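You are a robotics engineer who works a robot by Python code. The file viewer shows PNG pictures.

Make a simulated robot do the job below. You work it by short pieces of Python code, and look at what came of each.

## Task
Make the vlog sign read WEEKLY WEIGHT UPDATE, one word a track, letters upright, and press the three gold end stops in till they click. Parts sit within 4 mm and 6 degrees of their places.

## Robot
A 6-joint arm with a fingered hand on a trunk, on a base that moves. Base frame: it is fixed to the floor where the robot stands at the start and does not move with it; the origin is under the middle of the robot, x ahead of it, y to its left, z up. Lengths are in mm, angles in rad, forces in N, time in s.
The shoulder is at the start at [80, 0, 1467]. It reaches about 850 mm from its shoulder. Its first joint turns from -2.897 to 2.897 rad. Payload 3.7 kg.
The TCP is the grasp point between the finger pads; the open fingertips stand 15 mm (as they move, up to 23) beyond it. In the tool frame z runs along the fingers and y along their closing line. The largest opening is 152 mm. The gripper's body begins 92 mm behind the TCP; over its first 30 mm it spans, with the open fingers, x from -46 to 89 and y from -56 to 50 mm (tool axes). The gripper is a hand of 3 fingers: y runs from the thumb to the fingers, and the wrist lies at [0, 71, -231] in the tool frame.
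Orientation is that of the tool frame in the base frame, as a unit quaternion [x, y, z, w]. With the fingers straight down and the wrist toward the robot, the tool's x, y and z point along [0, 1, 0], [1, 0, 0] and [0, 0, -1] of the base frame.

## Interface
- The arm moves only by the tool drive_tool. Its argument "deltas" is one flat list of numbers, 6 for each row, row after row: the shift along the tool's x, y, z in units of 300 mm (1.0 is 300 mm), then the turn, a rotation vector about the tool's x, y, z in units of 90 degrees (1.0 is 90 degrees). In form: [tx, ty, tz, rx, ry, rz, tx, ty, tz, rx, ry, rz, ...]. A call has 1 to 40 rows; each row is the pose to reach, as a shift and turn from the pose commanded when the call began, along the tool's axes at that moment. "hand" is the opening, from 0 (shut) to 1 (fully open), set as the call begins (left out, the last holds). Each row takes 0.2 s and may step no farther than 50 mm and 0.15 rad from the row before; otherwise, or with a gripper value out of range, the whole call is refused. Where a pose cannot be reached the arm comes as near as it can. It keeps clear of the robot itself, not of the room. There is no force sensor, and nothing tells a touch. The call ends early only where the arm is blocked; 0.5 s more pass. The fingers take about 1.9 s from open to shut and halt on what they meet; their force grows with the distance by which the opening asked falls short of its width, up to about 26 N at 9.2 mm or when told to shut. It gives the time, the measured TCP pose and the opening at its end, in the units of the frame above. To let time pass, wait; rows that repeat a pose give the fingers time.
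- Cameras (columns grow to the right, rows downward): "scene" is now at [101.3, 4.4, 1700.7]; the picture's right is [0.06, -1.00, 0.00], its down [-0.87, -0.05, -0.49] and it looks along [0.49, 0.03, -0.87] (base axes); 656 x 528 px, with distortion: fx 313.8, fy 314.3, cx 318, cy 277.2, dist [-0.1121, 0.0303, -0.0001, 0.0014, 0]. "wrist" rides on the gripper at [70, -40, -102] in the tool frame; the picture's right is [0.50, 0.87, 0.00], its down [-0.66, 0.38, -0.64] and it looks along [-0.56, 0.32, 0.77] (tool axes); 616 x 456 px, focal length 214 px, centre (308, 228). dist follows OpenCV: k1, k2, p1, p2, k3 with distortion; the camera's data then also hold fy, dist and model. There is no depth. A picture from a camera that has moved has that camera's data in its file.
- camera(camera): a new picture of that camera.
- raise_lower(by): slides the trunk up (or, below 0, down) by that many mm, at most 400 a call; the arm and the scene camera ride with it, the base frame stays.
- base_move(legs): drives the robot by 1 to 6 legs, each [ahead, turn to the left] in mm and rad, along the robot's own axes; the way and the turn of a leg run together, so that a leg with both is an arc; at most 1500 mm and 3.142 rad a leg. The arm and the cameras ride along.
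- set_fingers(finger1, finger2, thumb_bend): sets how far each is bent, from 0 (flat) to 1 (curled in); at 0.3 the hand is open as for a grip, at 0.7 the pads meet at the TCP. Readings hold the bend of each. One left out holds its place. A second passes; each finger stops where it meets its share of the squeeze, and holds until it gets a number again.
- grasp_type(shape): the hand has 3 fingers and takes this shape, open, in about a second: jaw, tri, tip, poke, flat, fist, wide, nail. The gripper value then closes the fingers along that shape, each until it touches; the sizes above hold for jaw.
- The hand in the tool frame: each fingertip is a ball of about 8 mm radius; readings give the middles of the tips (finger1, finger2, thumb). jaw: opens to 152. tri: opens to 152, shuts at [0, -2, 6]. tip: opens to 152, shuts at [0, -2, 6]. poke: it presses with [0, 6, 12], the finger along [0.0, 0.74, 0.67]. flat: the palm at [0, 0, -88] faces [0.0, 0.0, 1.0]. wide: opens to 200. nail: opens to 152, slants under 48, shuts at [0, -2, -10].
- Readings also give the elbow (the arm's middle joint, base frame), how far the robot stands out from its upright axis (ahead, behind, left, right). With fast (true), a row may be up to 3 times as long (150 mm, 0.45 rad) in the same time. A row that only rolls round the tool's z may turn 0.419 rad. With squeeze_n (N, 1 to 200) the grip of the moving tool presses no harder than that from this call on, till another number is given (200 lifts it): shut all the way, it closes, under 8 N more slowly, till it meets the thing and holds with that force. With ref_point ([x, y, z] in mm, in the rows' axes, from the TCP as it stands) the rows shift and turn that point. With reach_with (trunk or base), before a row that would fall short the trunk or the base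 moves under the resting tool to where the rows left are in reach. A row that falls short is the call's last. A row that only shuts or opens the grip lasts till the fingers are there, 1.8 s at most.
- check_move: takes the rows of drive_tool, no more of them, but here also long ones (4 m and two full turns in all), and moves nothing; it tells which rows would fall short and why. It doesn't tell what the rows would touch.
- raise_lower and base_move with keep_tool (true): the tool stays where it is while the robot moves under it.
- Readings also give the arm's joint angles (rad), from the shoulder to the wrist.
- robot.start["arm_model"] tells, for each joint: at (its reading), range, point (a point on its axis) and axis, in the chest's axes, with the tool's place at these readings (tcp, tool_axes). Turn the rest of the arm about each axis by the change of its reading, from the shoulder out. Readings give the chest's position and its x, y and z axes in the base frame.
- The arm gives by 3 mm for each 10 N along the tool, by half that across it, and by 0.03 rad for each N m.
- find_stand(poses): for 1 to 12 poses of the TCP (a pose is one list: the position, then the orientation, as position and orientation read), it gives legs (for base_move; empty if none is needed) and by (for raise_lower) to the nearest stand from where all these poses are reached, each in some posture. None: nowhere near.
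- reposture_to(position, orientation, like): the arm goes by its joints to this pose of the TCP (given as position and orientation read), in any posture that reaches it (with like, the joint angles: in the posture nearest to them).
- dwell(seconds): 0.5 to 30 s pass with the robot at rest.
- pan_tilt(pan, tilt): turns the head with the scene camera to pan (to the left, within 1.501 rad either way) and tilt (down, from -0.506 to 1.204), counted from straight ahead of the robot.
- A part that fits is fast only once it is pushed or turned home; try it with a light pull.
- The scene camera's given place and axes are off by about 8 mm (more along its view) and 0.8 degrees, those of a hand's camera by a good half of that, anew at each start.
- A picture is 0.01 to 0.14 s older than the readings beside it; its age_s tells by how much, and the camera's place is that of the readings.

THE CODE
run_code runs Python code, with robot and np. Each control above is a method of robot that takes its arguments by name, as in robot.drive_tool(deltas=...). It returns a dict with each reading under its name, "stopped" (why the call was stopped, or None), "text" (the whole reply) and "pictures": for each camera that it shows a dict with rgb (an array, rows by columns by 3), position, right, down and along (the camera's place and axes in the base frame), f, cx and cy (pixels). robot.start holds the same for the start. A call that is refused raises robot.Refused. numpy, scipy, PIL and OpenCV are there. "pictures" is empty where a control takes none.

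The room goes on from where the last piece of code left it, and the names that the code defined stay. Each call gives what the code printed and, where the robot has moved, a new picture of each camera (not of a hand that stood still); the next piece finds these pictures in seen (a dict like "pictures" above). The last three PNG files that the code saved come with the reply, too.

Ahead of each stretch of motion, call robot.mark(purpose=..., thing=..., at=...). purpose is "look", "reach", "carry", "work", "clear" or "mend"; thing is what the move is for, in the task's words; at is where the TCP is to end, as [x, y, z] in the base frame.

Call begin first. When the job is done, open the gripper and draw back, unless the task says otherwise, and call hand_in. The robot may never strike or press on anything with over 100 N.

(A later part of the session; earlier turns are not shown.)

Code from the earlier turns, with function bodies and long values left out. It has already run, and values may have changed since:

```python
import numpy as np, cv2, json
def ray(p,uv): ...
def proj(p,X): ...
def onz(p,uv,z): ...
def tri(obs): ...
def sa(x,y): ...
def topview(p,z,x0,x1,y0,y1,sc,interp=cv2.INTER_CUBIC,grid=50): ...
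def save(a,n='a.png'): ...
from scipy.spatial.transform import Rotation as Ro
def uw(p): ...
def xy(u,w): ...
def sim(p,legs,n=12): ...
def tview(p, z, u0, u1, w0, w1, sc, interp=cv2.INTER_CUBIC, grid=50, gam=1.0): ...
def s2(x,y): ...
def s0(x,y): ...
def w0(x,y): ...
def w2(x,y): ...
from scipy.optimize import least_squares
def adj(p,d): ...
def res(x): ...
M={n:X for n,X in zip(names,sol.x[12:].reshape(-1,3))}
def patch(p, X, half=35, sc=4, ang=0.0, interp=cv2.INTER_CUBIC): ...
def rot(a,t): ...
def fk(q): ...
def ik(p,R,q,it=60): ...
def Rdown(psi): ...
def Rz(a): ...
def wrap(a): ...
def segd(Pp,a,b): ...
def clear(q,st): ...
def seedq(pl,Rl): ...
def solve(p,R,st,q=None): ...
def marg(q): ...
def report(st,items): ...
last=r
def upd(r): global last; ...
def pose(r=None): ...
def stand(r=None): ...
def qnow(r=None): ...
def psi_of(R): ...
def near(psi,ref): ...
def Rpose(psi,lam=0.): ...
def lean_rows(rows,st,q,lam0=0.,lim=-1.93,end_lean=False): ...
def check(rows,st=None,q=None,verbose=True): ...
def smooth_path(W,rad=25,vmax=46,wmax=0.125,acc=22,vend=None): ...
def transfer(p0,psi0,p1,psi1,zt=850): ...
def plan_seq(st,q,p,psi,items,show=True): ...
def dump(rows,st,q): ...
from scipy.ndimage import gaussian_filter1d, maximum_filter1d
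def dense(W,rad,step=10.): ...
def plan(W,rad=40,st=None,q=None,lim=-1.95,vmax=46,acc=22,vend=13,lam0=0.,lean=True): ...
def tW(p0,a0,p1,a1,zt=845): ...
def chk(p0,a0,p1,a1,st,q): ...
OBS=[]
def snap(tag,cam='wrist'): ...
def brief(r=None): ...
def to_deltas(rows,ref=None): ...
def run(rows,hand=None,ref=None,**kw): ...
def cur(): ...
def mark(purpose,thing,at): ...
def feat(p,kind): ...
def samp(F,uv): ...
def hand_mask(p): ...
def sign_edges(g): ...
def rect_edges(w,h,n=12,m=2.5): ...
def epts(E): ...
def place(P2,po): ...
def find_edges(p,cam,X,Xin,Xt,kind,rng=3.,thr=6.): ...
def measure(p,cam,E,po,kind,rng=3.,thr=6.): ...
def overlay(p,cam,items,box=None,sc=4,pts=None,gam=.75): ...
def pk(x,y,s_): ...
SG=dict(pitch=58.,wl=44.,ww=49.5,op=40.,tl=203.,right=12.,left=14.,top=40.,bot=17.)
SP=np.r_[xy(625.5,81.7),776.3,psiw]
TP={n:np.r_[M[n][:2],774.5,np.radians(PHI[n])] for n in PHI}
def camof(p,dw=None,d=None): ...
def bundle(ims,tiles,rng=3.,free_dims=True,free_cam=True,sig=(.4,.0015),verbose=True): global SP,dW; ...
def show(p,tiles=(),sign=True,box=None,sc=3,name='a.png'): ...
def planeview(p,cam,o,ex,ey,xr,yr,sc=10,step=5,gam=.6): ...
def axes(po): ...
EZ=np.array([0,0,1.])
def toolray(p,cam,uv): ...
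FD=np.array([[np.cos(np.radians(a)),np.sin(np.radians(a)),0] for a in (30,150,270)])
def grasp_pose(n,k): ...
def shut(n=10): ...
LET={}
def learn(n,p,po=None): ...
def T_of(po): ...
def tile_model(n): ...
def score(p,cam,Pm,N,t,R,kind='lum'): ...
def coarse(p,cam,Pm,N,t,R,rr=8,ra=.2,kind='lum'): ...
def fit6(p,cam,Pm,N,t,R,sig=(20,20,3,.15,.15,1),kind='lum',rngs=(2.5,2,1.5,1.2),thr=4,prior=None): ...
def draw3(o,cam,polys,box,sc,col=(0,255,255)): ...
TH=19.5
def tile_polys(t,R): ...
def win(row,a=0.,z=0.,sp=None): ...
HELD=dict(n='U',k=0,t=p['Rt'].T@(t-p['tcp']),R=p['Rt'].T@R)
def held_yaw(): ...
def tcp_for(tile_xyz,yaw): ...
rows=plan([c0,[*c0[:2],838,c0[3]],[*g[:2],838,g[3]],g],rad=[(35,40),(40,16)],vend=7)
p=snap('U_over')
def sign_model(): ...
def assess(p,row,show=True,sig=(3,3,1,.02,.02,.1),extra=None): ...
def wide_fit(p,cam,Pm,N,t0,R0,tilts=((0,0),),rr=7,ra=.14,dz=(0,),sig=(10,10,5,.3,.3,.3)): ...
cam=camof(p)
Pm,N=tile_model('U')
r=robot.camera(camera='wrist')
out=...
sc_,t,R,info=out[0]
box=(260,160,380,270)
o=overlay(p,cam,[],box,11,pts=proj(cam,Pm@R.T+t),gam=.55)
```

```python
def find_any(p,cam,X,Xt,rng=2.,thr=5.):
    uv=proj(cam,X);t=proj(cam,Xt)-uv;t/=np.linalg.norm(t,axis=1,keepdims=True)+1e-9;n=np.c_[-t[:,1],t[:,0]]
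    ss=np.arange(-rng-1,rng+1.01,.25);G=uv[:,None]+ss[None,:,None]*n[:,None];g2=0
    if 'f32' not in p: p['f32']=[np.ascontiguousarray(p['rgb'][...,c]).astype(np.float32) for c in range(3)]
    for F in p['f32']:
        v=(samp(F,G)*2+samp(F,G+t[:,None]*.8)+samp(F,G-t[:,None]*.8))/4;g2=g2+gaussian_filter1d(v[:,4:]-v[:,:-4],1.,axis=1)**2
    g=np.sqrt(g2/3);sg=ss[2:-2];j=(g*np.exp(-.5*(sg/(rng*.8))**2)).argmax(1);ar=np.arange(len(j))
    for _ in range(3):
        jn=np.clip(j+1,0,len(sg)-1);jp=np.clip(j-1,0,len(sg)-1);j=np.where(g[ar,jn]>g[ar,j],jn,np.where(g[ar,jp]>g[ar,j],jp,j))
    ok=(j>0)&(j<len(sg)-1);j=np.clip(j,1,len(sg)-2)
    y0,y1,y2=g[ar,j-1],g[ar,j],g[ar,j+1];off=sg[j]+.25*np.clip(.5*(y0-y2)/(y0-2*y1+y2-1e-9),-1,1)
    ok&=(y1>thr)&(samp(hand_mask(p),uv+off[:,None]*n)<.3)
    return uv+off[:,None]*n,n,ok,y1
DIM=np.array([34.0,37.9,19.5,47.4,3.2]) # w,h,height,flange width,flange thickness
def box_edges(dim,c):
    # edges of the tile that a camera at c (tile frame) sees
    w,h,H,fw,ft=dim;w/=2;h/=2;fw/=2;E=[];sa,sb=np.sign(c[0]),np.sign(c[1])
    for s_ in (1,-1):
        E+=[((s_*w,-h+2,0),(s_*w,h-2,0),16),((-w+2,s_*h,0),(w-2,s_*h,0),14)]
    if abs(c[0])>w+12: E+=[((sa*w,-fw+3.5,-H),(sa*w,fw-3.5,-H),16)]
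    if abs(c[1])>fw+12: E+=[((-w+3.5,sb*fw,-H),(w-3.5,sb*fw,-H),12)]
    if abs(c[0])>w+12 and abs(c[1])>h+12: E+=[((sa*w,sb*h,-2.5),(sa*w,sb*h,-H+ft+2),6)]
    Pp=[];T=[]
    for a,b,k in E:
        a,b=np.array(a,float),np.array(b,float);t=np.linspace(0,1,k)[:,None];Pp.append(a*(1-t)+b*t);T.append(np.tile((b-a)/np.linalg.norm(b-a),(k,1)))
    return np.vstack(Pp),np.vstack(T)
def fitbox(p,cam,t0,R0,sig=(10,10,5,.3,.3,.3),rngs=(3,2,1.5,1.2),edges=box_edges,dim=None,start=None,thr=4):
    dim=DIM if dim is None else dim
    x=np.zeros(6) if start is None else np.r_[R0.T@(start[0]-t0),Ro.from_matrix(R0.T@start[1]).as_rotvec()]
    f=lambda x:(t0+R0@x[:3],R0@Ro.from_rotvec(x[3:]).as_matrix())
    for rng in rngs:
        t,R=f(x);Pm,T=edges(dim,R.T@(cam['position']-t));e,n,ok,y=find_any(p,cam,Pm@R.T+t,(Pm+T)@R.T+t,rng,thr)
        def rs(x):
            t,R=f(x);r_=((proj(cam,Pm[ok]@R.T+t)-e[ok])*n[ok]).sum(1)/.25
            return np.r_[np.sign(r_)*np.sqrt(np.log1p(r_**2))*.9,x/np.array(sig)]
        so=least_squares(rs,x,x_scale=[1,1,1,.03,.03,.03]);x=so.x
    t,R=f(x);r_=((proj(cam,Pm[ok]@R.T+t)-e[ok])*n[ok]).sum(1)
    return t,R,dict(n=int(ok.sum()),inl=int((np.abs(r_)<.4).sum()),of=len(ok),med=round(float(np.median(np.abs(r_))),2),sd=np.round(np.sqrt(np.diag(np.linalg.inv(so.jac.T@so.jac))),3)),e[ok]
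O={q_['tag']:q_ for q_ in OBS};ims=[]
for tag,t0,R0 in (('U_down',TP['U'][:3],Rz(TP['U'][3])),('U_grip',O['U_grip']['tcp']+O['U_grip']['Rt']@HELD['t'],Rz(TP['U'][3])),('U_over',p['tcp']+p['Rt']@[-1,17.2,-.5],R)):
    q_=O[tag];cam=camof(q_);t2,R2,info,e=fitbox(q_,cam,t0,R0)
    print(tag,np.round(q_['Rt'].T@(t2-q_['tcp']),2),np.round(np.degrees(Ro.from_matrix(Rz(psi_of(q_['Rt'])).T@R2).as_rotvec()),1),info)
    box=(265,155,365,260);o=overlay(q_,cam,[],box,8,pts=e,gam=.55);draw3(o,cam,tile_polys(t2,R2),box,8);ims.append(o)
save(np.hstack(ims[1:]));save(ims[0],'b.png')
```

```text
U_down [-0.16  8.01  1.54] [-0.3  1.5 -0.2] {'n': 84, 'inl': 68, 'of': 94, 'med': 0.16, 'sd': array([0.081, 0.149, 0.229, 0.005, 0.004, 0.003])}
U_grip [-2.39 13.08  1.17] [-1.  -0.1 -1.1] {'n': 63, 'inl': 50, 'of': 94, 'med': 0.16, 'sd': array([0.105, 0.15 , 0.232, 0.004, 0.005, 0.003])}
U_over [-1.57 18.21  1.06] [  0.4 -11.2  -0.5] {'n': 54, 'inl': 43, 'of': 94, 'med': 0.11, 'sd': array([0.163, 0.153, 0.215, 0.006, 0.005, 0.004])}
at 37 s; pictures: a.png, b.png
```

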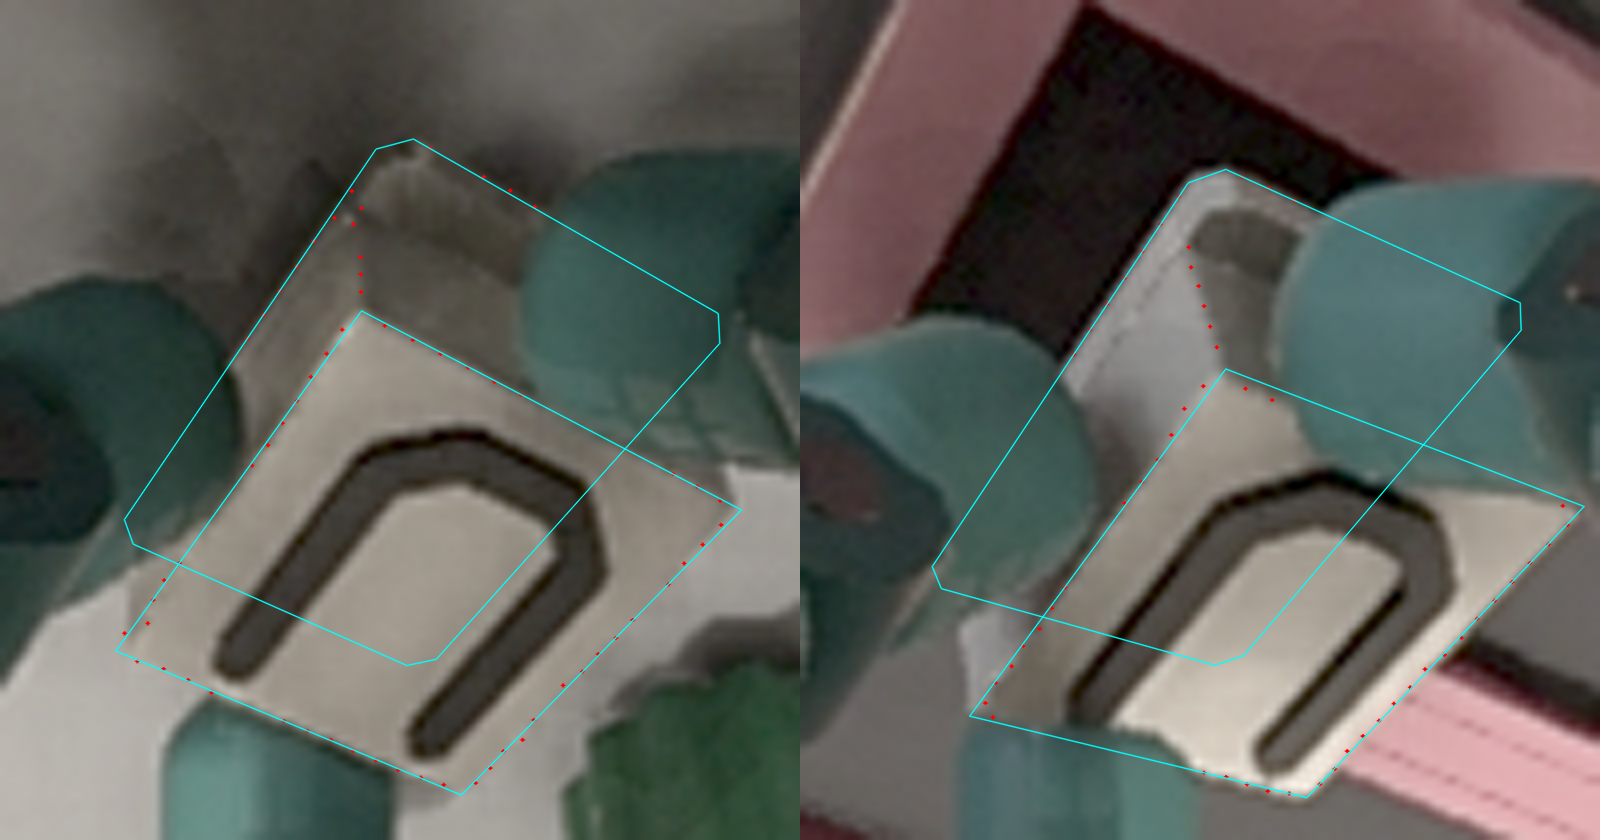

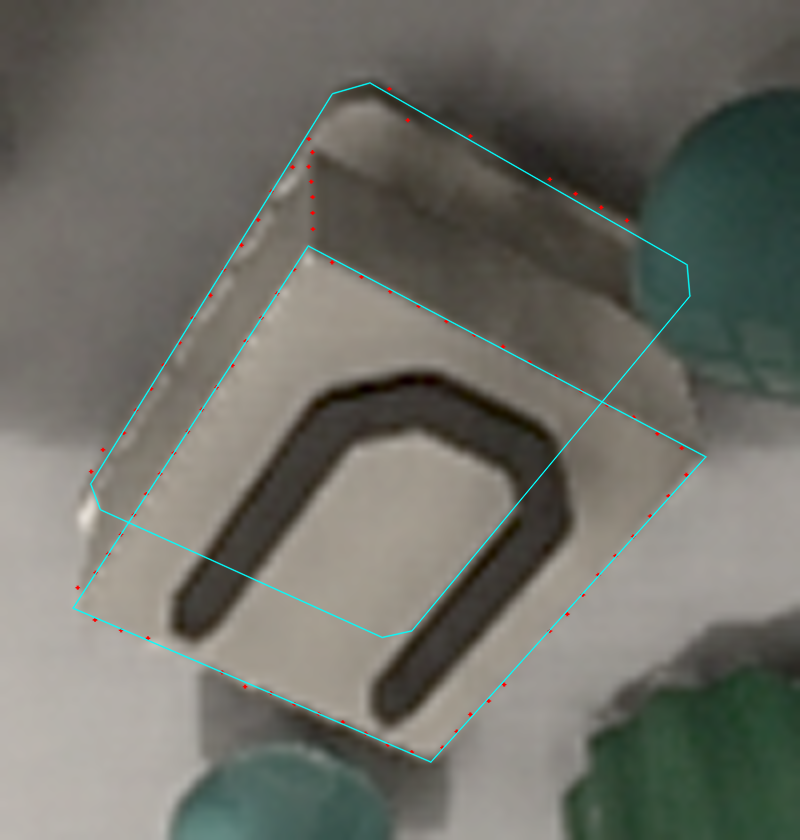

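```python
DIM=np.array([33.4,37.2,19.2,46.6,3.5]);TH=19.2
def tile_polys(t,R):
    w,h,H,fw,ft=DIM;w/=2;h/=2;fw/=2
    top=np.array([[w,h,0],[-w,h,0],[-w,-h,0],[w,-h,0]]);fl=np.array([[w,fw-2.5],[w-2.5,fw],[-w+2.5,fw],[-w,fw-2.5],[-w,-fw+2.5],[-w+2.5,-fw],[w-2.5,-fw],[w,-fw+2.5]])
    return [top@R.T+t,np.c_[fl,np.full(8,-H)]@R.T+t]
def fitsign(p):
    Ps,Ns=sign_model()
    return fit6(p,camof(p),Ps,Ns,*T_of(SP),sig=(2,2,.5,.004,.004,.01),kind='pink',thr=8,rngs=(3,2,1.5))
def assess(p,row,start=None,sig=(3,4,1,.05,.12,.08),name='a.png',world=None):
    cam=camof(p);ts,Rs,i1=fitsign(p)
    t0,R0=world or (p['tcp']+p['Rt']@HELD['t'],p['Rt']@HELD['R'])
    t,R,i2,e=fitbox(p,cam,t0,R0,sig=sig,start=start)
    wc=ts+Rs@[0,(2-row)*SG['pitch'],0];bot=t+R@[0,0,-TH]
    off=Rs.T@(bot-wc);top=Rs.T@(t-wc);rv=np.degrees(Ro.from_matrix(Rs.T@R).as_rotvec())
    print('sign shift',np.round(Rz(SP[3]).T@(ts-SP[:3]),2),np.round(np.degrees(Ro.from_matrix(Rz(SP[3]).T@Rs).as_rotvec()),2),i1['n'],i1['med'])
    print('tile in tool',np.round(p['Rt'].T@(t-p['tcp']),2),i2)
    print('tile bottom rel window (a,b,z)',np.round(off,2),'top',np.round(top,2),'rot',np.round(rv,1))
    if name:
        box=(220,130,400,300);o=overlay(p,cam,[(sign_edges(SG),np.r_[ts,np.arctan2(Rs[1,0],Rs[0,0])])],box,5,pts=e,gam=.55);draw3(o,cam,tile_polys(t,R),box,5,(255,255,0));save(o,name)
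    return dict(off=off,top=top,rv=rv,t=t,R=R,ts=ts,Rs=Rs,i1=i1,i2=i2)
HELD['t']=np.array([-.6,17.5,-.3]);HELD['R']=p['Rt'].T@R2
A_=assess(p,3)
d=A_['Rs']@np.array([-.3-A_['off'][0],-A_['off'][1],0]);c0=np.array(cur())
g=np.r_[c0[:2]+d[:2],A_['ts'][2]+15,c0[3]-np.radians(A_['rv'][2])]
rows=np.array([[*g[:2],c0[2]-3,g[3]],[*g[:2],c0[2]-9,g[3]],[*g[:2],g[2]+3,g[3]],g]);print(rows)
run(rows);p=snap('U_in');A_=assess(p,3,name='b.png')
```

```text
sign shift [-0.06  0.03 -0.87] [-0.05  0.02  0.19] 163 0.1
tile in tool [-0.39 17.3  -0.63] {'n': 54, 'inl': 43, 'of': 94, 'med': 0.11, 'sd': array([0.152, 0.144, 0.212, 0.006, 0.005, 0.004])}
tile bottom rel window (a,b,z) [-4.62 -1.57 14.52] top [-8.35 -1.72 33.35] rot [  0.5 -11.2  -0.7]
[[1100.92269576  201.83054563  804.2           1.40273127]
 [1100.92269576  201.83054563  798.2           1.40273127]
 [1100.92269576  201.83054563  792.45798593    1.40273127]
 [1100.92269576  201.83054563  789.45798593    1.40273127]]
t 38.0 stopped None pos [1100.3  202.1  788.8] uw [684.8  67.9] psi 80.5 tilt 0.26 grip 26.1 bend [0.61, 0.61, 0.68] q [-0.721, 0.401, 0.0, 0.834, 0.51, -1.719, 0.803] chest [839.1, 524.2, 1438.8]
   tips [[23.2, 13.7, 5.5], [-23.5, 12.9, 5.6], [-0.3, -7.1, 2.6]]
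["joints allow a turn about the tool's z of: [1.92, -4.014]"]
   miss [-0.6  0.3 -0.7] dpsi 0.11
sign shift [ 0.04 -0.83 -0.63] [ 0.05 -0.03  0.17] 166 0.09
tile in tool [-1.05 17.07  1.  ] {'n': 37, 'inl': 28, 'of': 94, 'med': 0.13, 'sd': array([0.278, 0.262, 0.352, 0.007, 0.007, 0.005])}
tile bottom rel window (a,b,z) [-1.11  3.04 -5.79] top [-3.71  1.83 13.2 ] rot [ 3.7 -7.7 -1.8]
at 38 s; pictures: scene, wrist, a.png, b.png
```

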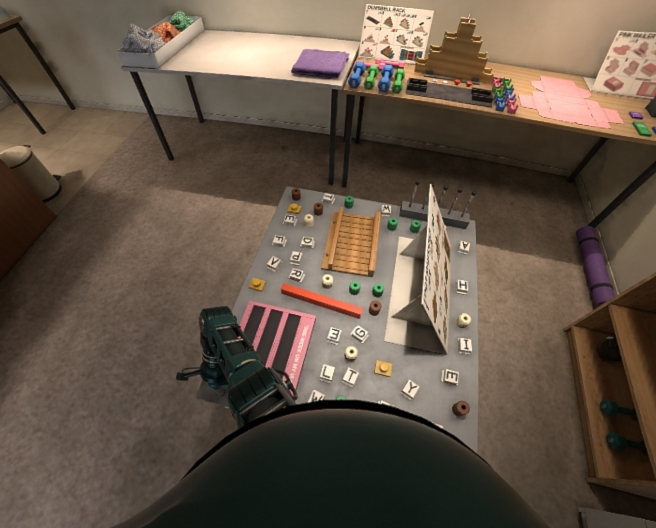

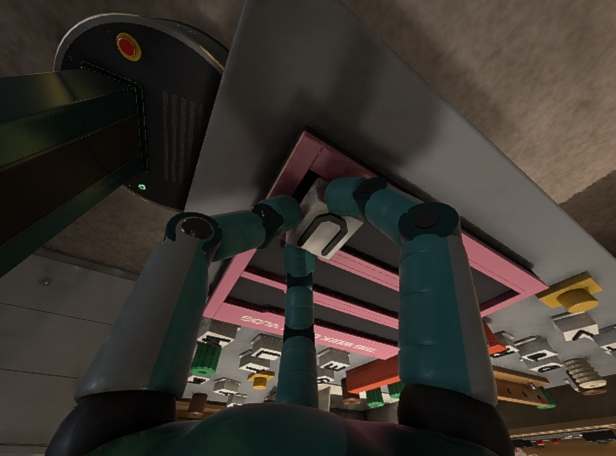

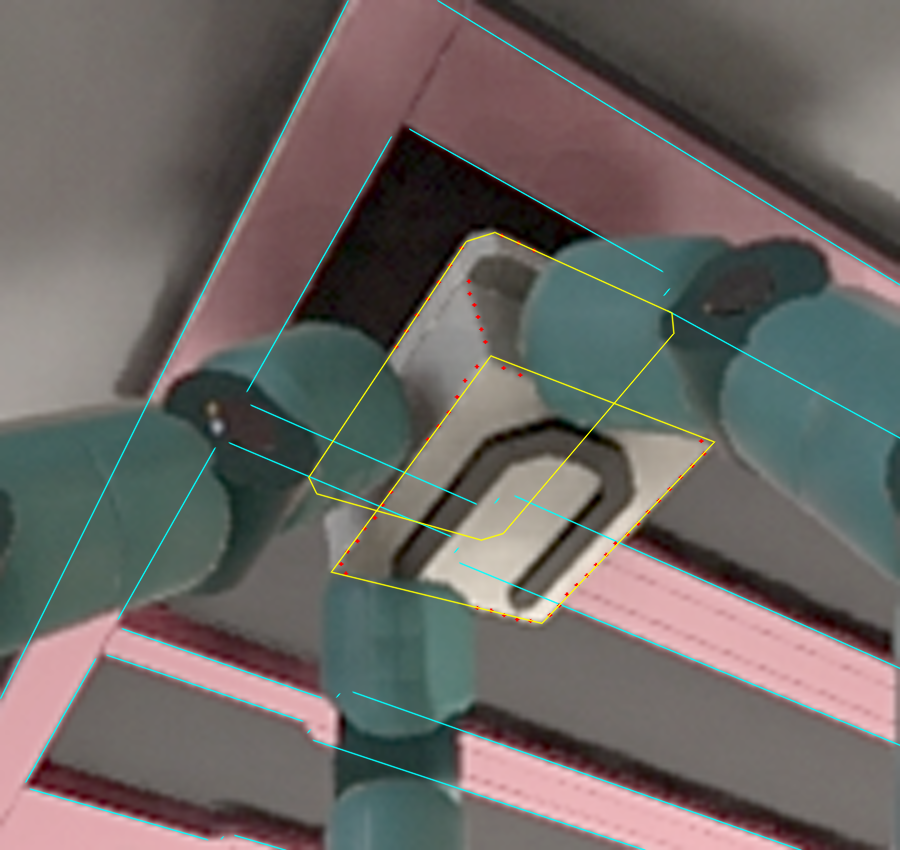

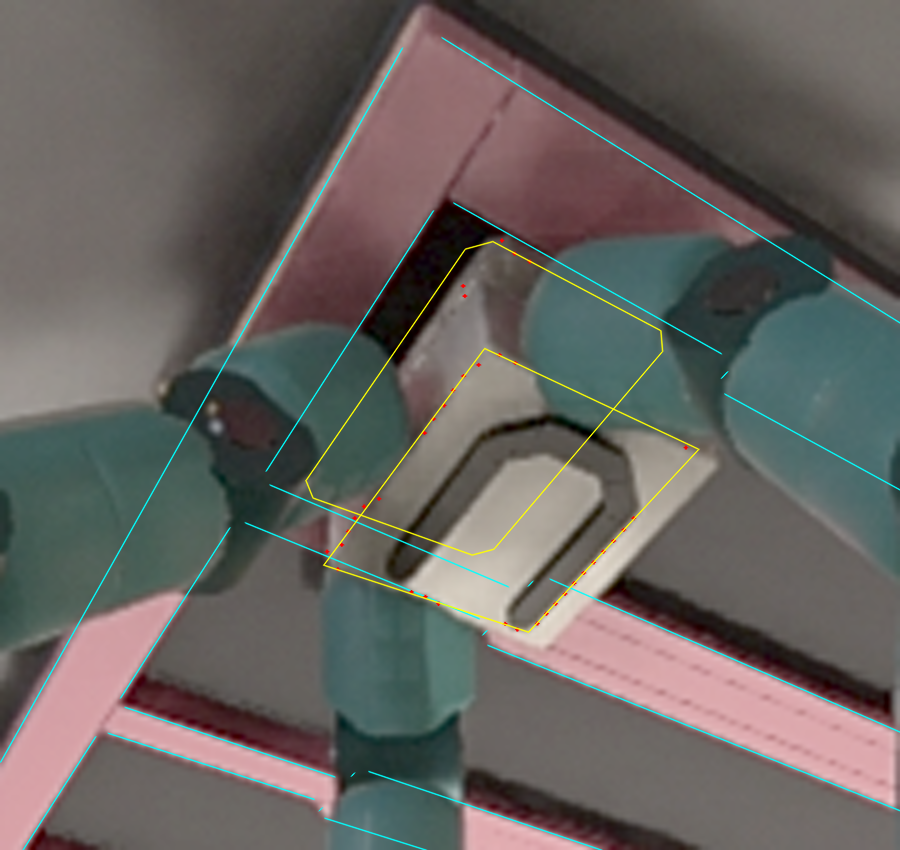

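```python
def multi(p,t0,R0,starts,sig=(10,10,6,.3,.3,.3),**kw):
    cam=camof(p);out=[]
    for dt,dr in starts:
        t,R,info,e=fitbox(p,cam,t0,R0,sig=sig,start=(t0+R0@np.array(dt,float),R0@Ro.from_rotvec(dr).as_matrix()),**kw)
        out.append((info['inl'],t,R,info,e))
    out.sort(key=lambda o:-o[0]);return out
t0=p['tcp']+p['Rt']@[-.4,17.3,-1.5];R0=Rz(SP[3])
st_=[((da,db,dz),(rx,ry,0)) for da in (0,2) for db in (0,2) for dz in (0,2) for rx in (0,.1) for ry in (0,-.1)]
out=multi(p,t0,R0,st_);ts,Rs,_=fitsign(p);wc=ts+Rs@[0,-SG['pitch'],0]
for n_,t,R,info,e in out[:6]: print(n_,np.round(p['Rt'].T@(t-p['tcp']),2),np.round(Rs.T@(t+R@[0,0,-TH]-wc),2),np.round(np.degrees(Ro.from_matrix(Rs.T@R).as_rotvec()),1))
n_,t,R,info,e=out[0];cam=camof(p)
box=(260,150,380,275);o=overlay(p,cam,[],box,9,pts=e,gam=.5);draw3(o,cam,tile_polys(t,R),box,9);save(o)
```

```text
41 [ 2.09 16.2  -3.98] [-2.06 -0.45 -1.  ] [ 2.6 -2.2 -0.8]
41 [ 2.09 16.22 -3.95] [-2.08 -0.44 -1.03] [ 2.6 -2.2 -0.7]
41 [ 2.09 16.22 -3.95] [-2.08 -0.44 -1.03] [ 2.6 -2.2 -0.7]
41 [ 2.09 16.22 -3.95] [-2.08 -0.44 -1.03] [ 2.6 -2.2 -0.7]
41 [ 2.09 16.21 -3.95] [-2.07 -0.45 -1.02] [ 2.6 -2.1 -0.8]
41 [ 2.09 16.22 -3.95] [-2.08 -0.44 -1.03] [ 2.6 -2.2 -0.7]
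at 38 s; pictures: a.png
```

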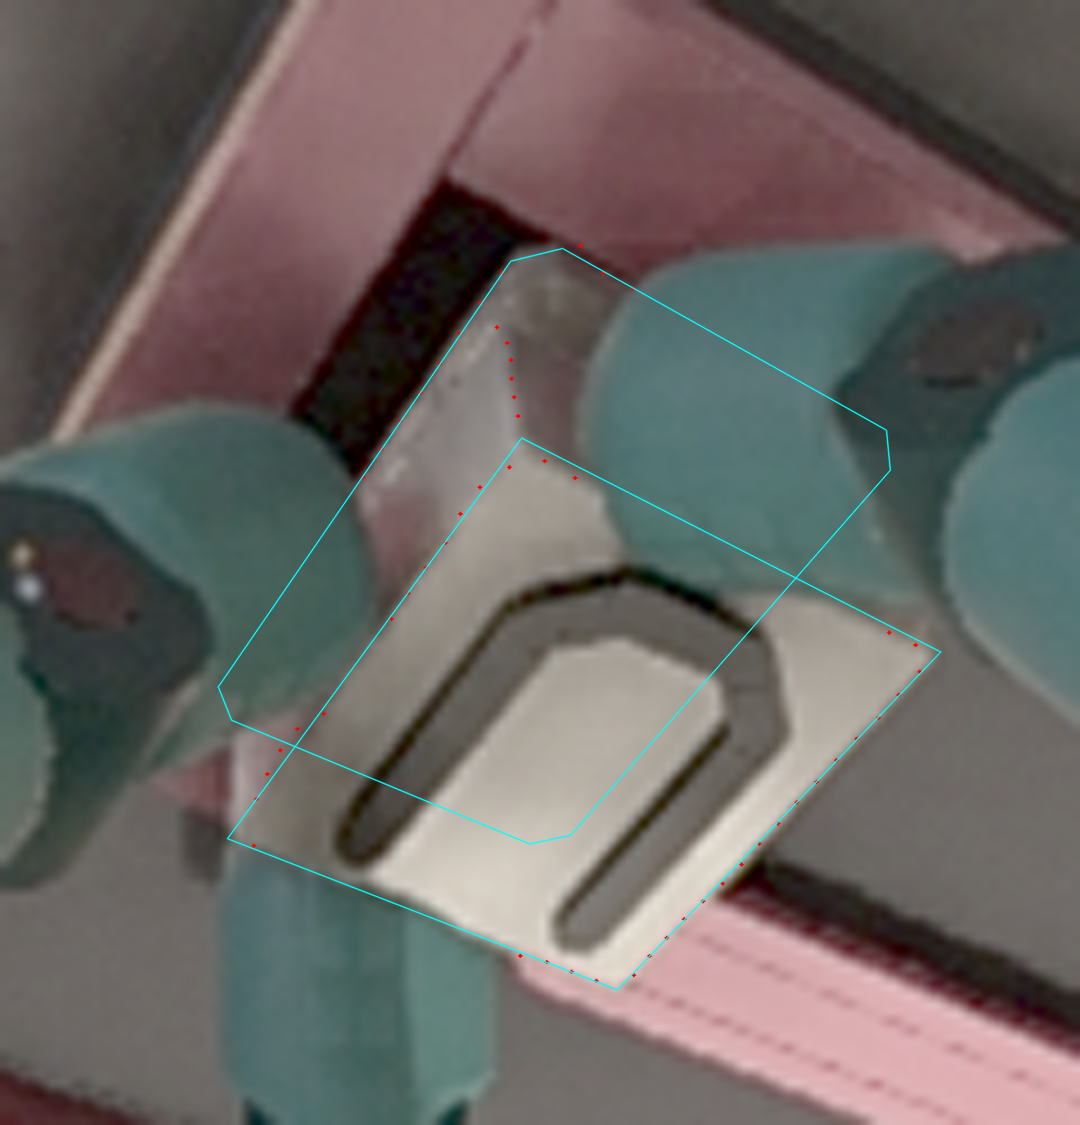

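```python
def learn3(n,p,t,R,hz=0.6):
    cam=camof(p);sc=8;g=(np.arange(320)+.5)/sc-20;A,B=np.meshgrid(g,-g)
    X=np.stack([A,B,np.full(A.shape,hz)],-1).reshape(-1,3)@R.T+t;uv=proj(cam,X).astype(np.float32).reshape(320,320,2)
    a=cv2.remap(feat(p,'lum'),uv[...,0],uv[...,1],cv2.INTER_CUBIC);mk=cv2.remap(hand_mask(p),uv[...,0],uv[...,1],cv2.INTER_LINEAR)
    bg=cv2.GaussianBlur(cv2.morphologyEx(a,cv2.MORPH_CLOSE,cv2.getStructuringElement(cv2.MORPH_ELLIPSE,(75,75))),(0,0),4)
    m=(a<bg*.58).astype(np.uint8);m[:,np.abs(g)>15]=0;m[np.abs(g)>17.3,:]=0
    cs,_=cv2.findContours(m,cv2.RETR_LIST,cv2.CHAIN_APPROX_NONE);Pp=[];N=[]
    ms=cv2.GaussianBlur(m.astype(np.float32),(0,0),5);gy,gx=np.gradient(ms)
    for c in cs:
        if len(c)<60: continue
        for x,y in c[::14,0]:
            if mk[y,x]>.1 or abs(g[x])>14.7 or abs(g[y])>17: continue
            nn=-np.array([gx[y,x],-gy[y,x],0]);Pp.append([g[x],-g[y],hz]);N.append(nn/(np.linalg.norm(nn)+1e-9))
    Pp,N=np.array(Pp),np.array(N);T=np.cross(EZ,N)
    e,nn,ok,_=find_edges(p,cam,Pp@R.T+t,(Pp+N)@R.T+t,(Pp+T)@R.T+t,'lum',1.2,8)
    d=ray(cam,e)@R;o=R.T@(cam['position']-t);X=o+d*((hz-o[2])/d[:,2])[:,None]
    LET[n]=(X[ok],N[ok]);return int(ok.sum())
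def fitall(p,n,t0,R0,sig=(10,10,5,.3,.3,.3),rngs=(3,2,1.5,1.2),start=None,thr=4,extra=None):
    cam=camof(p)
    x=np.zeros(6) if start is None else np.r_[R0.T@(start[0]-t0),Ro.from_matrix(R0.T@start[1]).as_rotvec()]
    f=lambda x:(t0+R0@x[:3],R0@Ro.from_rotvec(x[3:]).as_matrix())
    for rng in rngs:
        t,R=f(x);Pm,T=box_edges(DIM,R.T@(cam['position']-t));e,nn,ok,y=find_any(p,cam,Pm@R.T+t,(Pm+T)@R.T+t,rng,thr)
        if n in LET:
            Pl,Nl=LET[n];Tl=np.cross(EZ,Nl);e2,n2,ok2,_=find_edges(p,cam,Pl@R.T+t,(Pl+Nl)@R.T+t,(Pl+Tl)@R.T+t,'lum',rng,8)
            Pm=np.vstack([Pm,Pl]);e=np.vstack([e,e2]);nn=np.vstack([nn,n2]);ok=np.r_[ok,ok2]
        def rs(x):
            t,R=f(x);r_=((proj(cam,Pm[ok]@R.T+t)-e[ok])*nn[ok]).sum(1)/.25
            return np.r_[np.sign(r_)*np.sqrt(np.log1p(r_**2))*.9,x/np.array(sig),extra(t,R) if extra else []]
        so=least_squares(rs,x,x_scale=[1,1,1,.03,.03,.03]);x=so.x
    t,R=f(x);r_=((proj(cam,Pm[ok]@R.T+t)-e[ok])*nn[ok]).sum(1)
    return t,R,dict(n=int(ok.sum()),inl=int((np.abs(r_)<.4).sum()),of=len(ok),med=round(float(np.median(np.abs(r_))),2) if ok.any() else 9),e[ok]
O={q_['tag']:q_ for q_ in OBS};q_=O['U_down']
t2,R2,info,e=fitbox(q_,camof(q_),TP['U'][:3],Rz(TP['U'][3]),sig=(3,3,1,.003,.003,.1));print(t2-TP['U'][:3],info);print(learn3('U',q_,t2,R2))
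for tag,tt,rr in (('U_grip',[-1,12.5,-.3],0),('U_over',[-.4,17.3,-.6],-.2),('U_in',[2,16.2,-4],-.04),('U_in',[0,17.5,-1],-.04)):
    q_=O[tag];R0=Rz(psi_of(q_['Rt']))
    t,R,info,e=fitall(q_,'U',q_['tcp']+q_['Rt']@tt,R0@Ro.from_rotvec([0,rr,0]).as_matrix())
    print(tag,np.round(q_['Rt'].T@(t-q_['tcp']),2),np.round(np.degrees(Ro.from_matrix(R0.T@R).as_rotvec()),1),info,np.round(Rs.T@(t+R@[0,0,-TH]-wc),2))
box=(270,150,375,265);o=overlay(p,camof(p),[],box,12,pts=e,gam=.45);draw3(o,camof(p),tile_polys(t,R),box,12);save(o)
```

```text
[-0.3072753   0.94010273  0.46134375] {'n': 85, 'inl': 60, 'of': 94, 'med': 0.2, 'sd': array([0.079, 0.126, 0.191, 0.002, 0.003, 0.003])}
79
U_grip [-1.23 12.26 -0.43] [-0.6  0.3 -0.7] {'n': 142, 'inl': 132, 'of': 173, 'med': 0.11} [ 18.83 359.86 -20.79]
U_over [-0.61 17.12 -0.54] [  0.  -10.3  -0.8] {'n': 120, 'inl': 72, 'of': 173, 'med': 0.24} [-4.77 -0.62 14.25]
U_in [ 1.85 15.9  -3.99] [ 1.5 -0.6 -0.5] {'n': 121, 'inl': 101, 'of': 173, 'med': 0.16} [-2.31 -0.58 -1.01]
U_in [ 1.85 15.9  -3.99] [ 1.5 -0.6 -0.5] {'n': 121, 'inl': 101, 'of': 173, 'med': 0.16} [-2.31 -0.58 -1.02]
at 38 s; pictures: a.png
```

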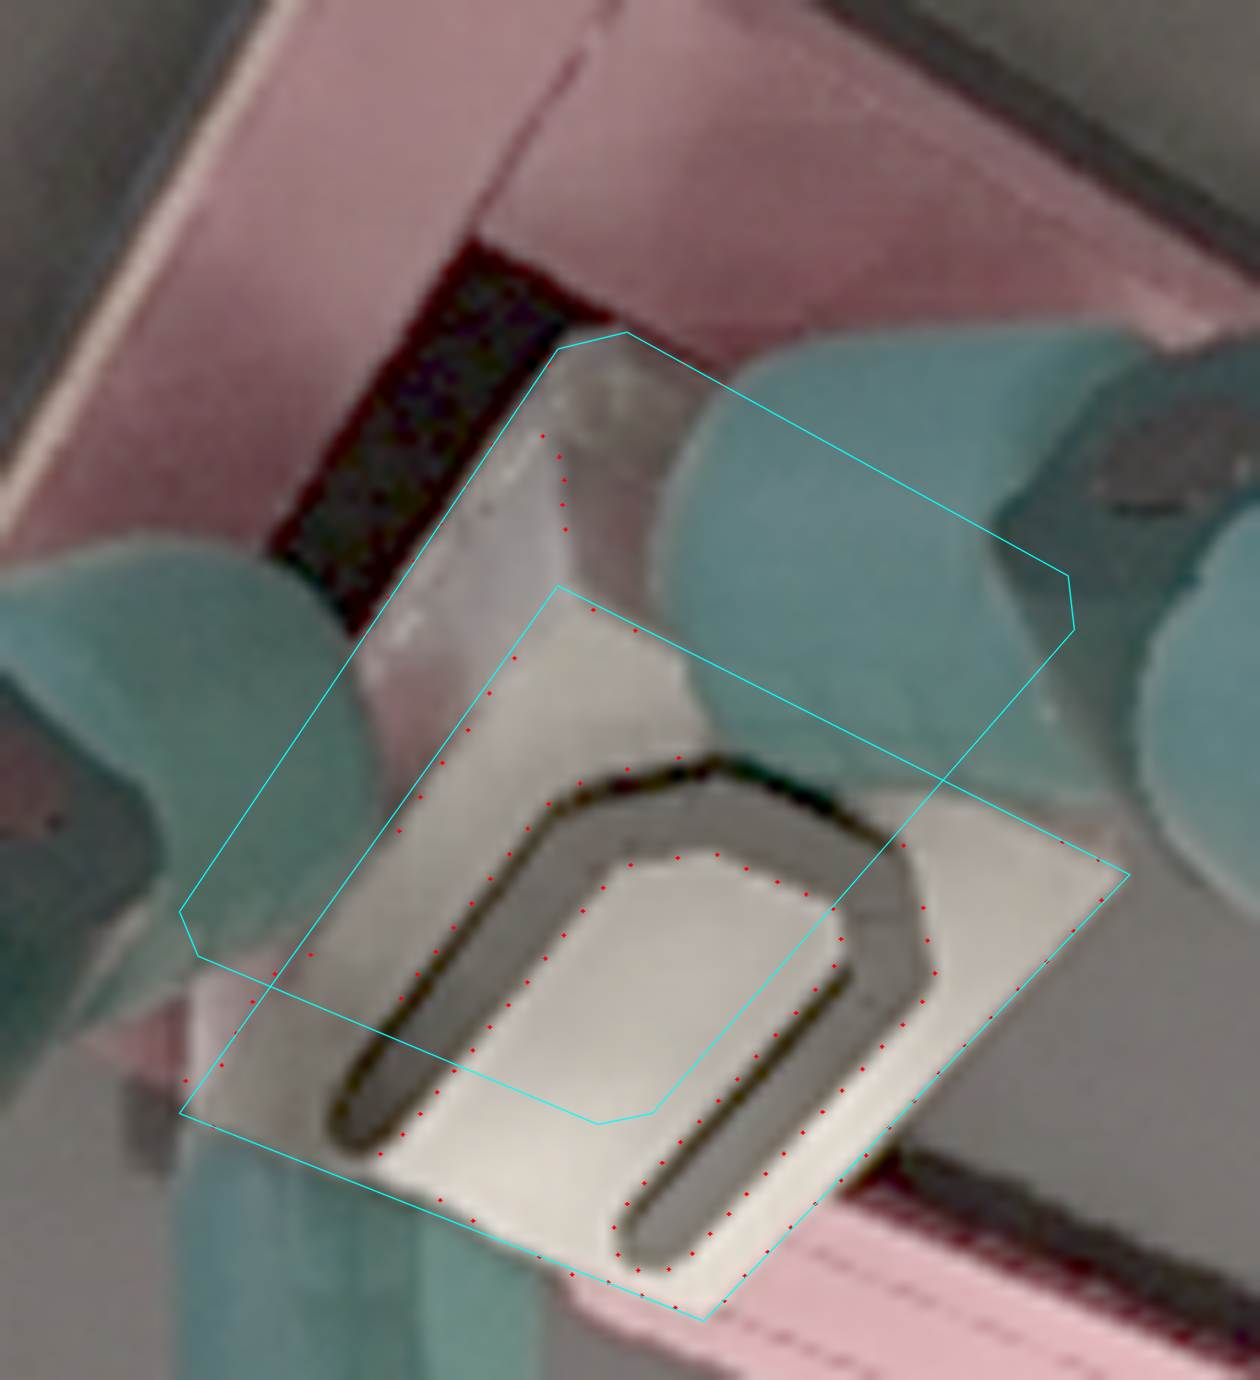

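```python
mark("carry","letter U",cur())
upd(robot.drive_tool(deltas=[0.]*6,hand=0.40));brief();p=snap('U_rel')
ts,Rs,i1=fitsign(p);wc=ts+Rs@[0,-SG['pitch'],0]
out=[]
for z in (11.7,15,19):
  for rx in (0,.15,-.15):
    t,R,info,e=fitall(p,'U',wc+Rs@[-2,0,z],Rs@Ro.from_rotvec([rx,0,0]).as_matrix());out.append((info['inl'],t,R,info,e))
out.sort(key=lambda o:-o[0])
for n_,t,R,info,e in out[:3]: print(info,np.round(Rs.T@(t+R@[0,0,-TH]-wc),2),np.round(np.degrees(Ro.from_matrix(Rs.T@R).as_rotvec()),1))
n_,t,R,info,e=out[0]
box=(250,140,390,280);o=overlay(p,camof(p),[(sign_edges(SG),np.r_[ts,np.arctan2(Rs[1,0],Rs[0,0])])],box,9,pts=e,gam=.5);draw3(o,camof(p),tile_polys(t,R),box,9,(255,255,0));save(o)
```

```text
t 39.7 stopped None pos [1100.2  202.6  789. ] uw [684.6  67.5] psi 80.5 tilt 0.11 grip 62.6 bend [0.53, 0.53, 0.54] q [-0.719, 0.401, 0.0, 0.836, 0.51, -1.719, 0.803] chest [839.0, 524.6, 1438.9]
   tips [[34.4, 19.8, 5.7], [-35.2, 19.8, 5.3], [0.5, -39.7, 5.6]]
{'n': 157, 'inl': 144, 'of': 173, 'med': 0.13} [-1.41 -0.45 -6.38] [-0.4  0.2  0. ]
{'n': 157, 'inl': 144, 'of': 173, 'med': 0.13} [-1.41 -0.45 -6.38] [-0.4  0.2  0. ]
{'n': 157, 'inl': 144, 'of': 173, 'med': 0.13} [-1.41 -0.46 -6.38] [-0.4  0.2  0. ]
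at 40 s; pictures: scene, wrist, a.png
```

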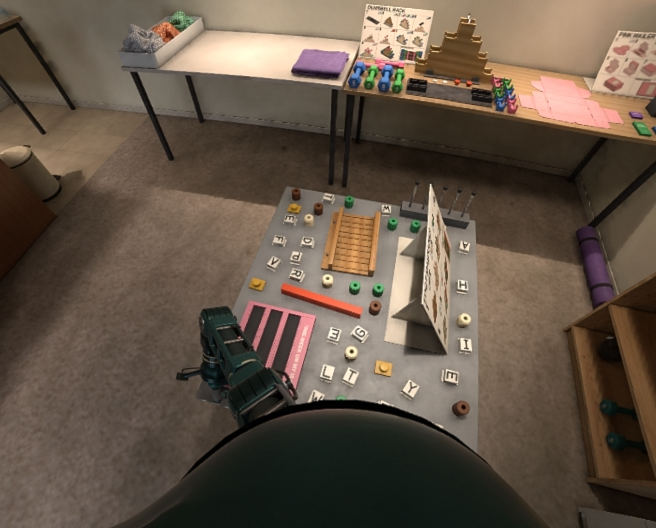

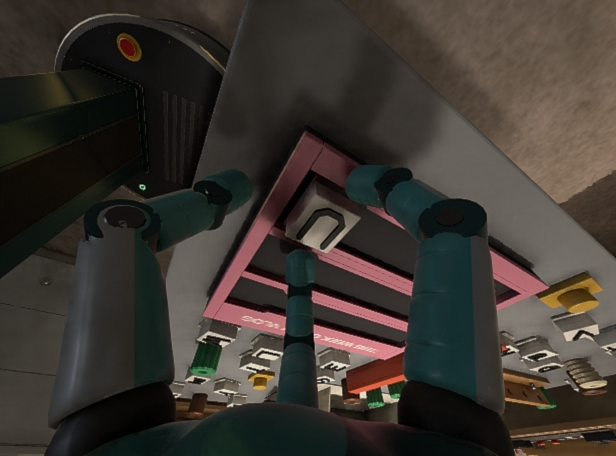

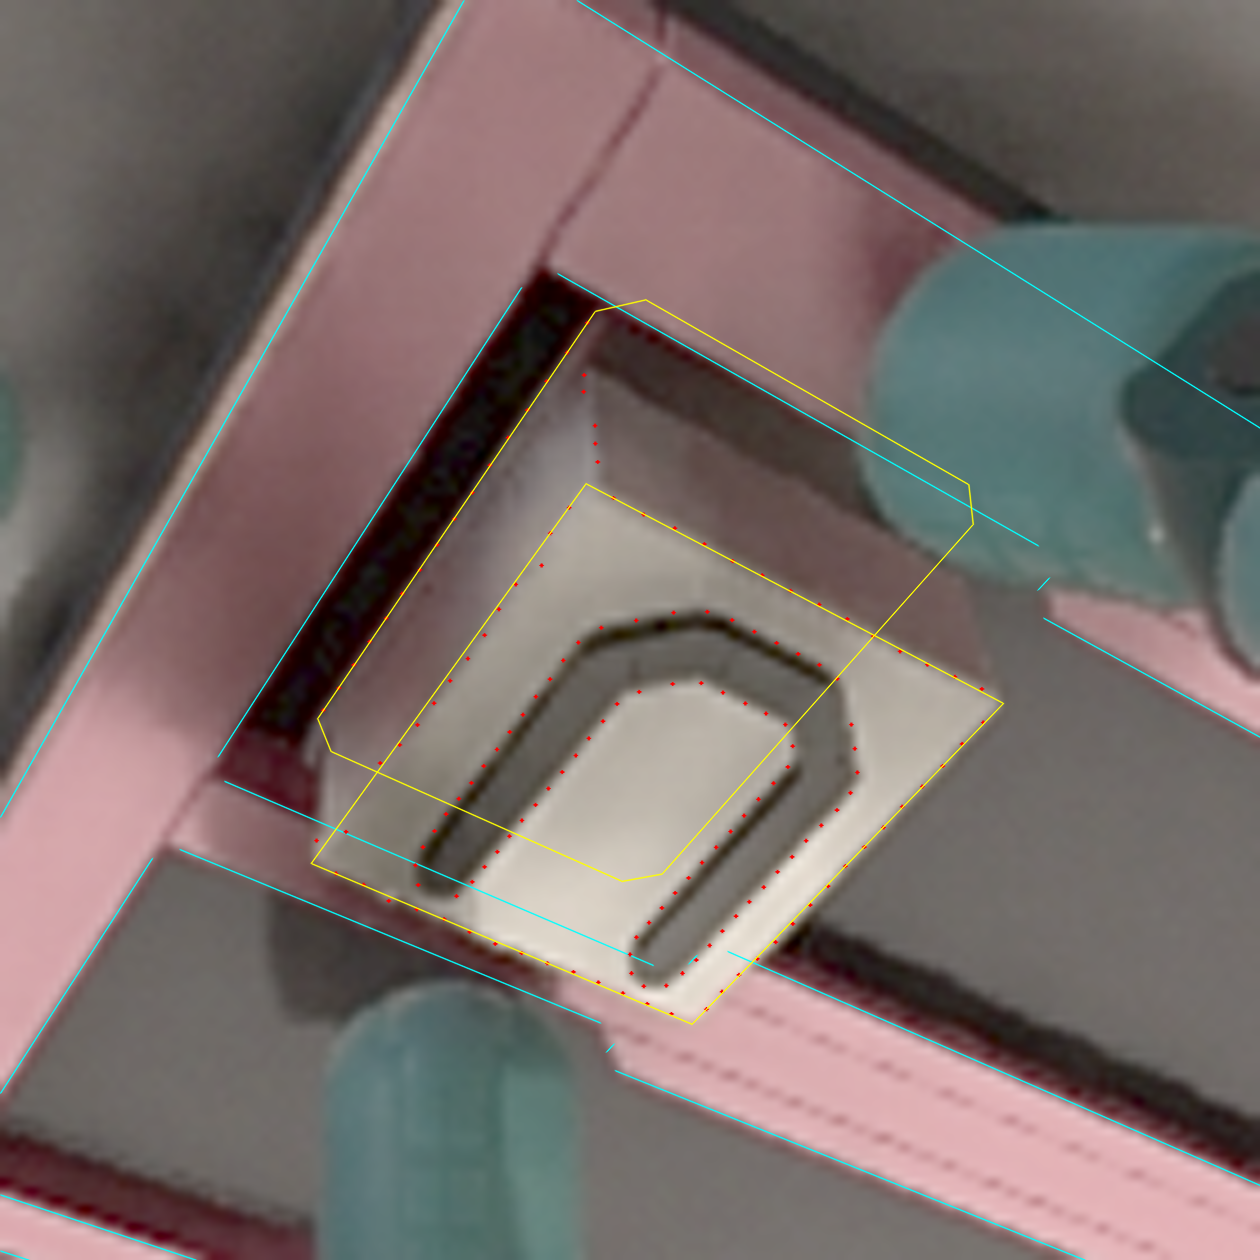

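```python
O={q_['tag']:q_ for q_ in OBS}
for tag,pts in (('U_grip',[(2,(265,209.5),9),(0,(373.3,184.2),9),(2,(195,231),12),(0,(430,219),12)]),('U_down',[(2,(211,189.6),9),(0,(390,178),9),(2,(120,217),12),(0,(447,217),12)])):
    q_=O[tag];cam=camof(q_)
    for f,uv,hw in pts:
        o,d=toolray(q_,cam,uv);t=np.cross(EZ,FD[f]);t*=np.sign(t@o);k=(hw-t@o)/(t@d);X=o+k*d;print(tag,f,'tip r %.0f'%np.hypot(*q_['tips'][f][:2]),'r,z',np.round([X@FD[f],X[2]],1))
X,rr=tri([(camof(O['U_hover']),(130+1046/5-.4,130+500/5-.4)),(camof(O['U_down']),(180+932/5-.4,130+812/5-.4)),(camof(O['sign1']),pk(477,857,2.5))]);print(uw(X),X[2],rr)
M['r_green1']=X
save(np.hstack([patch(dict(camof(O[t]),rgb=O[t]['rgb']),X,25,10) for t in ('U_hover','U_down')]))
```

```text
U_grip 2 tip r 11 r,z [ 23.7 -19. ]
U_grip 0 tip r 29 r,z [ 44.8 -13.8]
U_grip 2 tip r 11 r,z [ 44.7 -49.2]
U_grip 0 tip r 29 r,z [ 55.1 -49.6]
U_down 2 tip r 40 r,z [ 48.  -21.5]
U_down 0 tip r 40 r,z [ 52.2 -14.8]
U_down 2 tip r 40 r,z [ 63.1 -53.6]
U_down 0 tip r 40 r,z [ 59.2 -51.1]
[378.34639199  86.75504766] 790.9895690279546 [array([-0. ,  0.1]), array([-0.4,  0.8]), array([-0.2, -0.4])]
at 40 s; pictures: a.png
```

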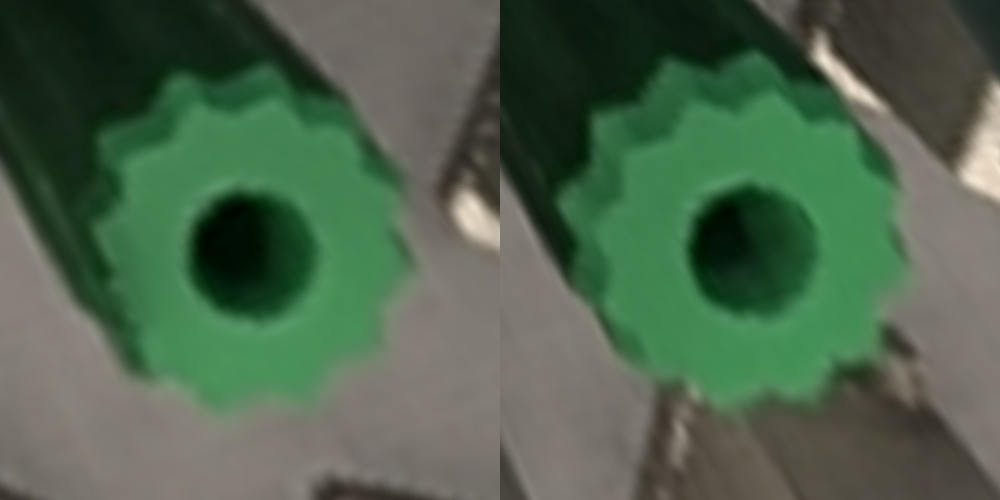

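```python
def R6(x,lam=0.): return Ro.from_rotvec([x[4],x[5],0]).as_matrix()@Rpose(x[3],lam)
def dense6(W,rad,step=8.):
    W=np.array([list(w)+[0]*(6-len(w)) for w in W],float);k=np.array([1,1,1,340.,340.,340.]);V=W*k;pts=[V[0]];seg=[0.]
    for i in range(1,len(V)-1):
        a,b=V[i-1]-V[i],V[i+1]-V[i];la,lb=np.linalg.norm(a),np.linalg.norm(b)
        rr=rad[i-1] if hasattr(rad,'__len__') else rad
        ra,rb=rr if hasattr(rr,'__len__') else (rr,rr)
        if la<1e-6 or lb<1e-6 or ra==0: pts.append(V[i]);seg.append(i);continue
        fa,fb=min(ra/la,.5 if i>1 else .8),min(rb/lb,.5 if i<len(V)-2 else .8)
        for t in np.linspace(0,1,12): pts.append((1-t)**2*(V[i]+a*fa)+2*t*(1-t)*V[i]+t*t*(V[i]+b*fb));seg.append(i-fa*(1-t)**2+fb*t*t)
    pts.append(V[-1]);seg.append(len(V)-1);pts=np.array(pts);d=np.diff(pts,axis=0)
    S=np.r_[0,np.cumsum(np.maximum(np.linalg.norm(d[:,:3],axis=1),np.linalg.norm(d[:,3:],axis=1))+1e-9)]
    ss=np.linspace(0,S[-1],max(3,int(S[-1]/step)+2))
    return np.stack([np.interp(ss,S,pts[:,j]) for j in range(6)],1)/k,np.interp(ss,S,seg)
def plan6(W,rad=40,st=None,q=None,lim=-1.96,vmax=46,acc=22,vend=10,lean=True,step=8.):
    st=st or stand();q=qnow() if q is None else q
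    D,seg=dense6(W,rad,step);lam=np.zeros(len(D))
    if lean:
        for i,x in enumerate(D):
            l=max(0,lam[i-1]-.05) if i else 0.;q2,e=solve(x[:3],R6(x,l),st,q)
            while q2[4]<lim and l<.9 and e<1:
                l+=max(.01,(lim-q2[4])*.5);q2,e=solve(x[:3],R6(x,l),st,q2)
            lam[i]=l;q=q2
            if e>20: break
        if lam.max()>0:
            need=lam.copy();lam=np.maximum(need,gaussian_filter1d(maximum_filter1d(lam,3),1.5));lam[-3:]=need[-3:];lam[:2]=need[:2]
    Rs=Ro.from_matrix([R6(x,l) for x,l in zip(D,lam)]);dr=(Rs[:-1].inv()*Rs[1:]).magnitude()
    S=np.r_[0,np.cumsum(np.maximum(np.linalg.norm(np.diff(D[:,:3],axis=0),axis=1),dr*46/.135)+1e-9)];Lt=S[-1]
    for n in range(1,300):
        v=np.minimum(vmax,np.minimum(acc*(np.arange(n)+.7),vend+acc*(np.arange(n)[::-1])))
        if v.sum()>=Lt: break
    ss=np.cumsum(v)*Lt/v.sum();X=np.stack([np.interp(ss,S,D[:,j]) for j in range(6)],1);ll=np.interp(ss,S,lam)
    return np.array([np.r_[x[:3],Ro.from_matrix(R6(x,l)).as_rotvec()] for x,l in zip(X,ll)])
def Rrow(x): return Ro.from_rotvec(x[3:6]).as_matrix()
def check6(rows,st=None,q=None,verbose=1):
    st=st or stand();q=qnow() if q is None else q
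    mm=9;cc=[999,999,9999];emax=0;dq=0;tm=0
    for x in rows:
        R=Rrow(x);q2,e=solve(x[:3],R,st,q);dq=max(dq,np.abs(q2-q).max());q=q2;tl_=np.degrees(np.arccos(min(1,-R[2,2])));tm=max(tm,tl_)
        emax=max(emax,e);mm=min(mm,marg(q));c=clear(q,st);cc=np.minimum(cc,c)
        if verbose>1: print(np.round(uw(x[:2])),np.round(x[2]),round(np.degrees(psi_of(R))),round(tl_),np.round(q,2),round(e,1),np.round(c))
        if e>5: break
    if verbose: print(f'rows {len(rows)} err {emax:.1f} margin {mm:.2f} dq {dq:.2f} tilt {tm:.0f} card/col/elbowz {np.round(cc)} q {np.round(q,2)}')
    return dict(q=q,e=emax,m=mm,c=cc,dq=dq,n=len(rows),lean=tm)
def go(rows,hand=None,minm=0.02,**kw):
    c=check6(rows);t=robot.check_move(deltas=to_deltas(rows))['text']
    assert c['e']<1 and c['m']>minm and c['c'][0]>20 and c['c'][1]>10 and t.startswith('every row'),t
    r=run(rows,hand,**kw);R=pose()[1]
    print('   miss',np.round(pose()[0]-rows[-1][:3],1),np.round(np.degrees(Ro.from_matrix(R@Rrow(rows[-1]).T).as_rotvec()),2))
    assert not r['stopped'],r['stopped']
    return r
def brief(r=None):
    r=r or last;p,R=pose(r)
    print('t',r['time'],r['stopped'] or '','uwz',np.round(uw(p),1),p[2],'psi %.1f tilt %.1f'%(np.degrees(psi_of(R)),np.degrees(np.arccos(min(1,-R[2,2])))),'tips',r['fingertips'],'chest',r['chest position'])
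def run(rows,hand=None,ref=None,**kw):
    if hand is not None: kw['hand']=float(hand)
    r=upd(robot.drive_tool(deltas=to_deltas(rows,ref),**kw));brief()
    ex=[l for l in r['text'].split('\n') if l.split(':')[0] not in ('time','position','orientation','grip_width','shape','bend','fingertips','joint angles','elbow','trunk travel left (down, up)','robot x, y, heading','stands out','chest position','chest axes','head pan, tilt',"joints allow a turn about the tool's z of")]
    if ex: print(ex)
    return r
FK={0:2,120:0,-120:1}   # which finger trails for a hand turned by k
def push_rows(row,k,a_end,tilt,ts,Rs,tipz=10.,v=20.,slow_end=False):
    # the trailing fingertip runs along the track till the tile's back face is at a_end
    p,R=pose();tip=np.array(last['fingertips'][FK[k]],float);f=FD[FK[k]];tip=f*(tip@f)+[0,0,5.8]
    wc=ts+Rs@[0,(2-row)*SG['pitch'],0];s0=Rs.T@(p+R@tip-wc);psi=near(np.arctan2(Rs[1,0],Rs[0,0])+np.radians(k),psi_of(R))
    a1=a_end+8;n=max(3,int(np.ceil((s0[0]-a1)/v)));W=[]
    fr=np.r_[np.arange(1,n+1)/n*(1-(5/(s0[0]-a1) if slow_end else 2/(s0[0]-a1))),1.]
    for i,s_ in enumerate(fr):
        tv=Rs[:,1]*tilt*min(1,(i+1)/2);x=np.r_[0,0,0,psi,tv[0],tv[1]];g=min(1,(i+1)/2)
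        x[:3]=wc+Rs@[s0[0]+(a1-s0[0])*s_,s0[1]*(1-g),tipz]-R6(x)@tip;W.append(x)
    return np.array([np.r_[x[:3],Ro.from_matrix(R6(x)).as_rotvec()] for x in W]),W[-1]
def end_q(rows): return check6(rows,verbose=0)['q']
DOFF=7.
r1,e_=push_rows(3,0,-26,0.,ts,Rs)
g=grasp_pose('W1',-120);g[3]=near(g[3],e_[3])
r2=plan6([e_,[*(e_[:2]+4*Rs[:2,0]),832,e_[3]],[*g[:2],832,g[3]],[*g[:2],820,g[3]]],rad=[(25,40),(30,10)],q=end_q(r1))
rows=np.vstack([r1,r2]);c=check6(rows,verbose=2)
```

```text
[685.  85.] 791.0 80 0 [-0.68  0.45  0.76  0.5  -1.7   0.77] 0.0 [ 362.  259. 1147.]
[686. 102.] 791.0 80 0 [-0.65  0.52  0.62  0.48 -1.66  0.72] 0.0 [ 360.  279. 1161.]
[686. 120.] 791.0 80 0 [-0.63  0.63  0.41  0.46 -1.58  0.64] 0.0 [ 362.  306. 1184.]
[687. 137.] 791.0 80 0 [-0.6   0.64  0.41  0.44 -1.6   0.63] 7.8 [ 356.  312. 1187.]
rows 14 err 7.8 margin 0.30 dq 0.21 tilt 0 card/col/elbowz [ 356.  259. 1147.] q [-0.6   0.64  0.41  0.44 -1.6   0.63]
at 40 s; pictures: none, as the robot has not moved
```

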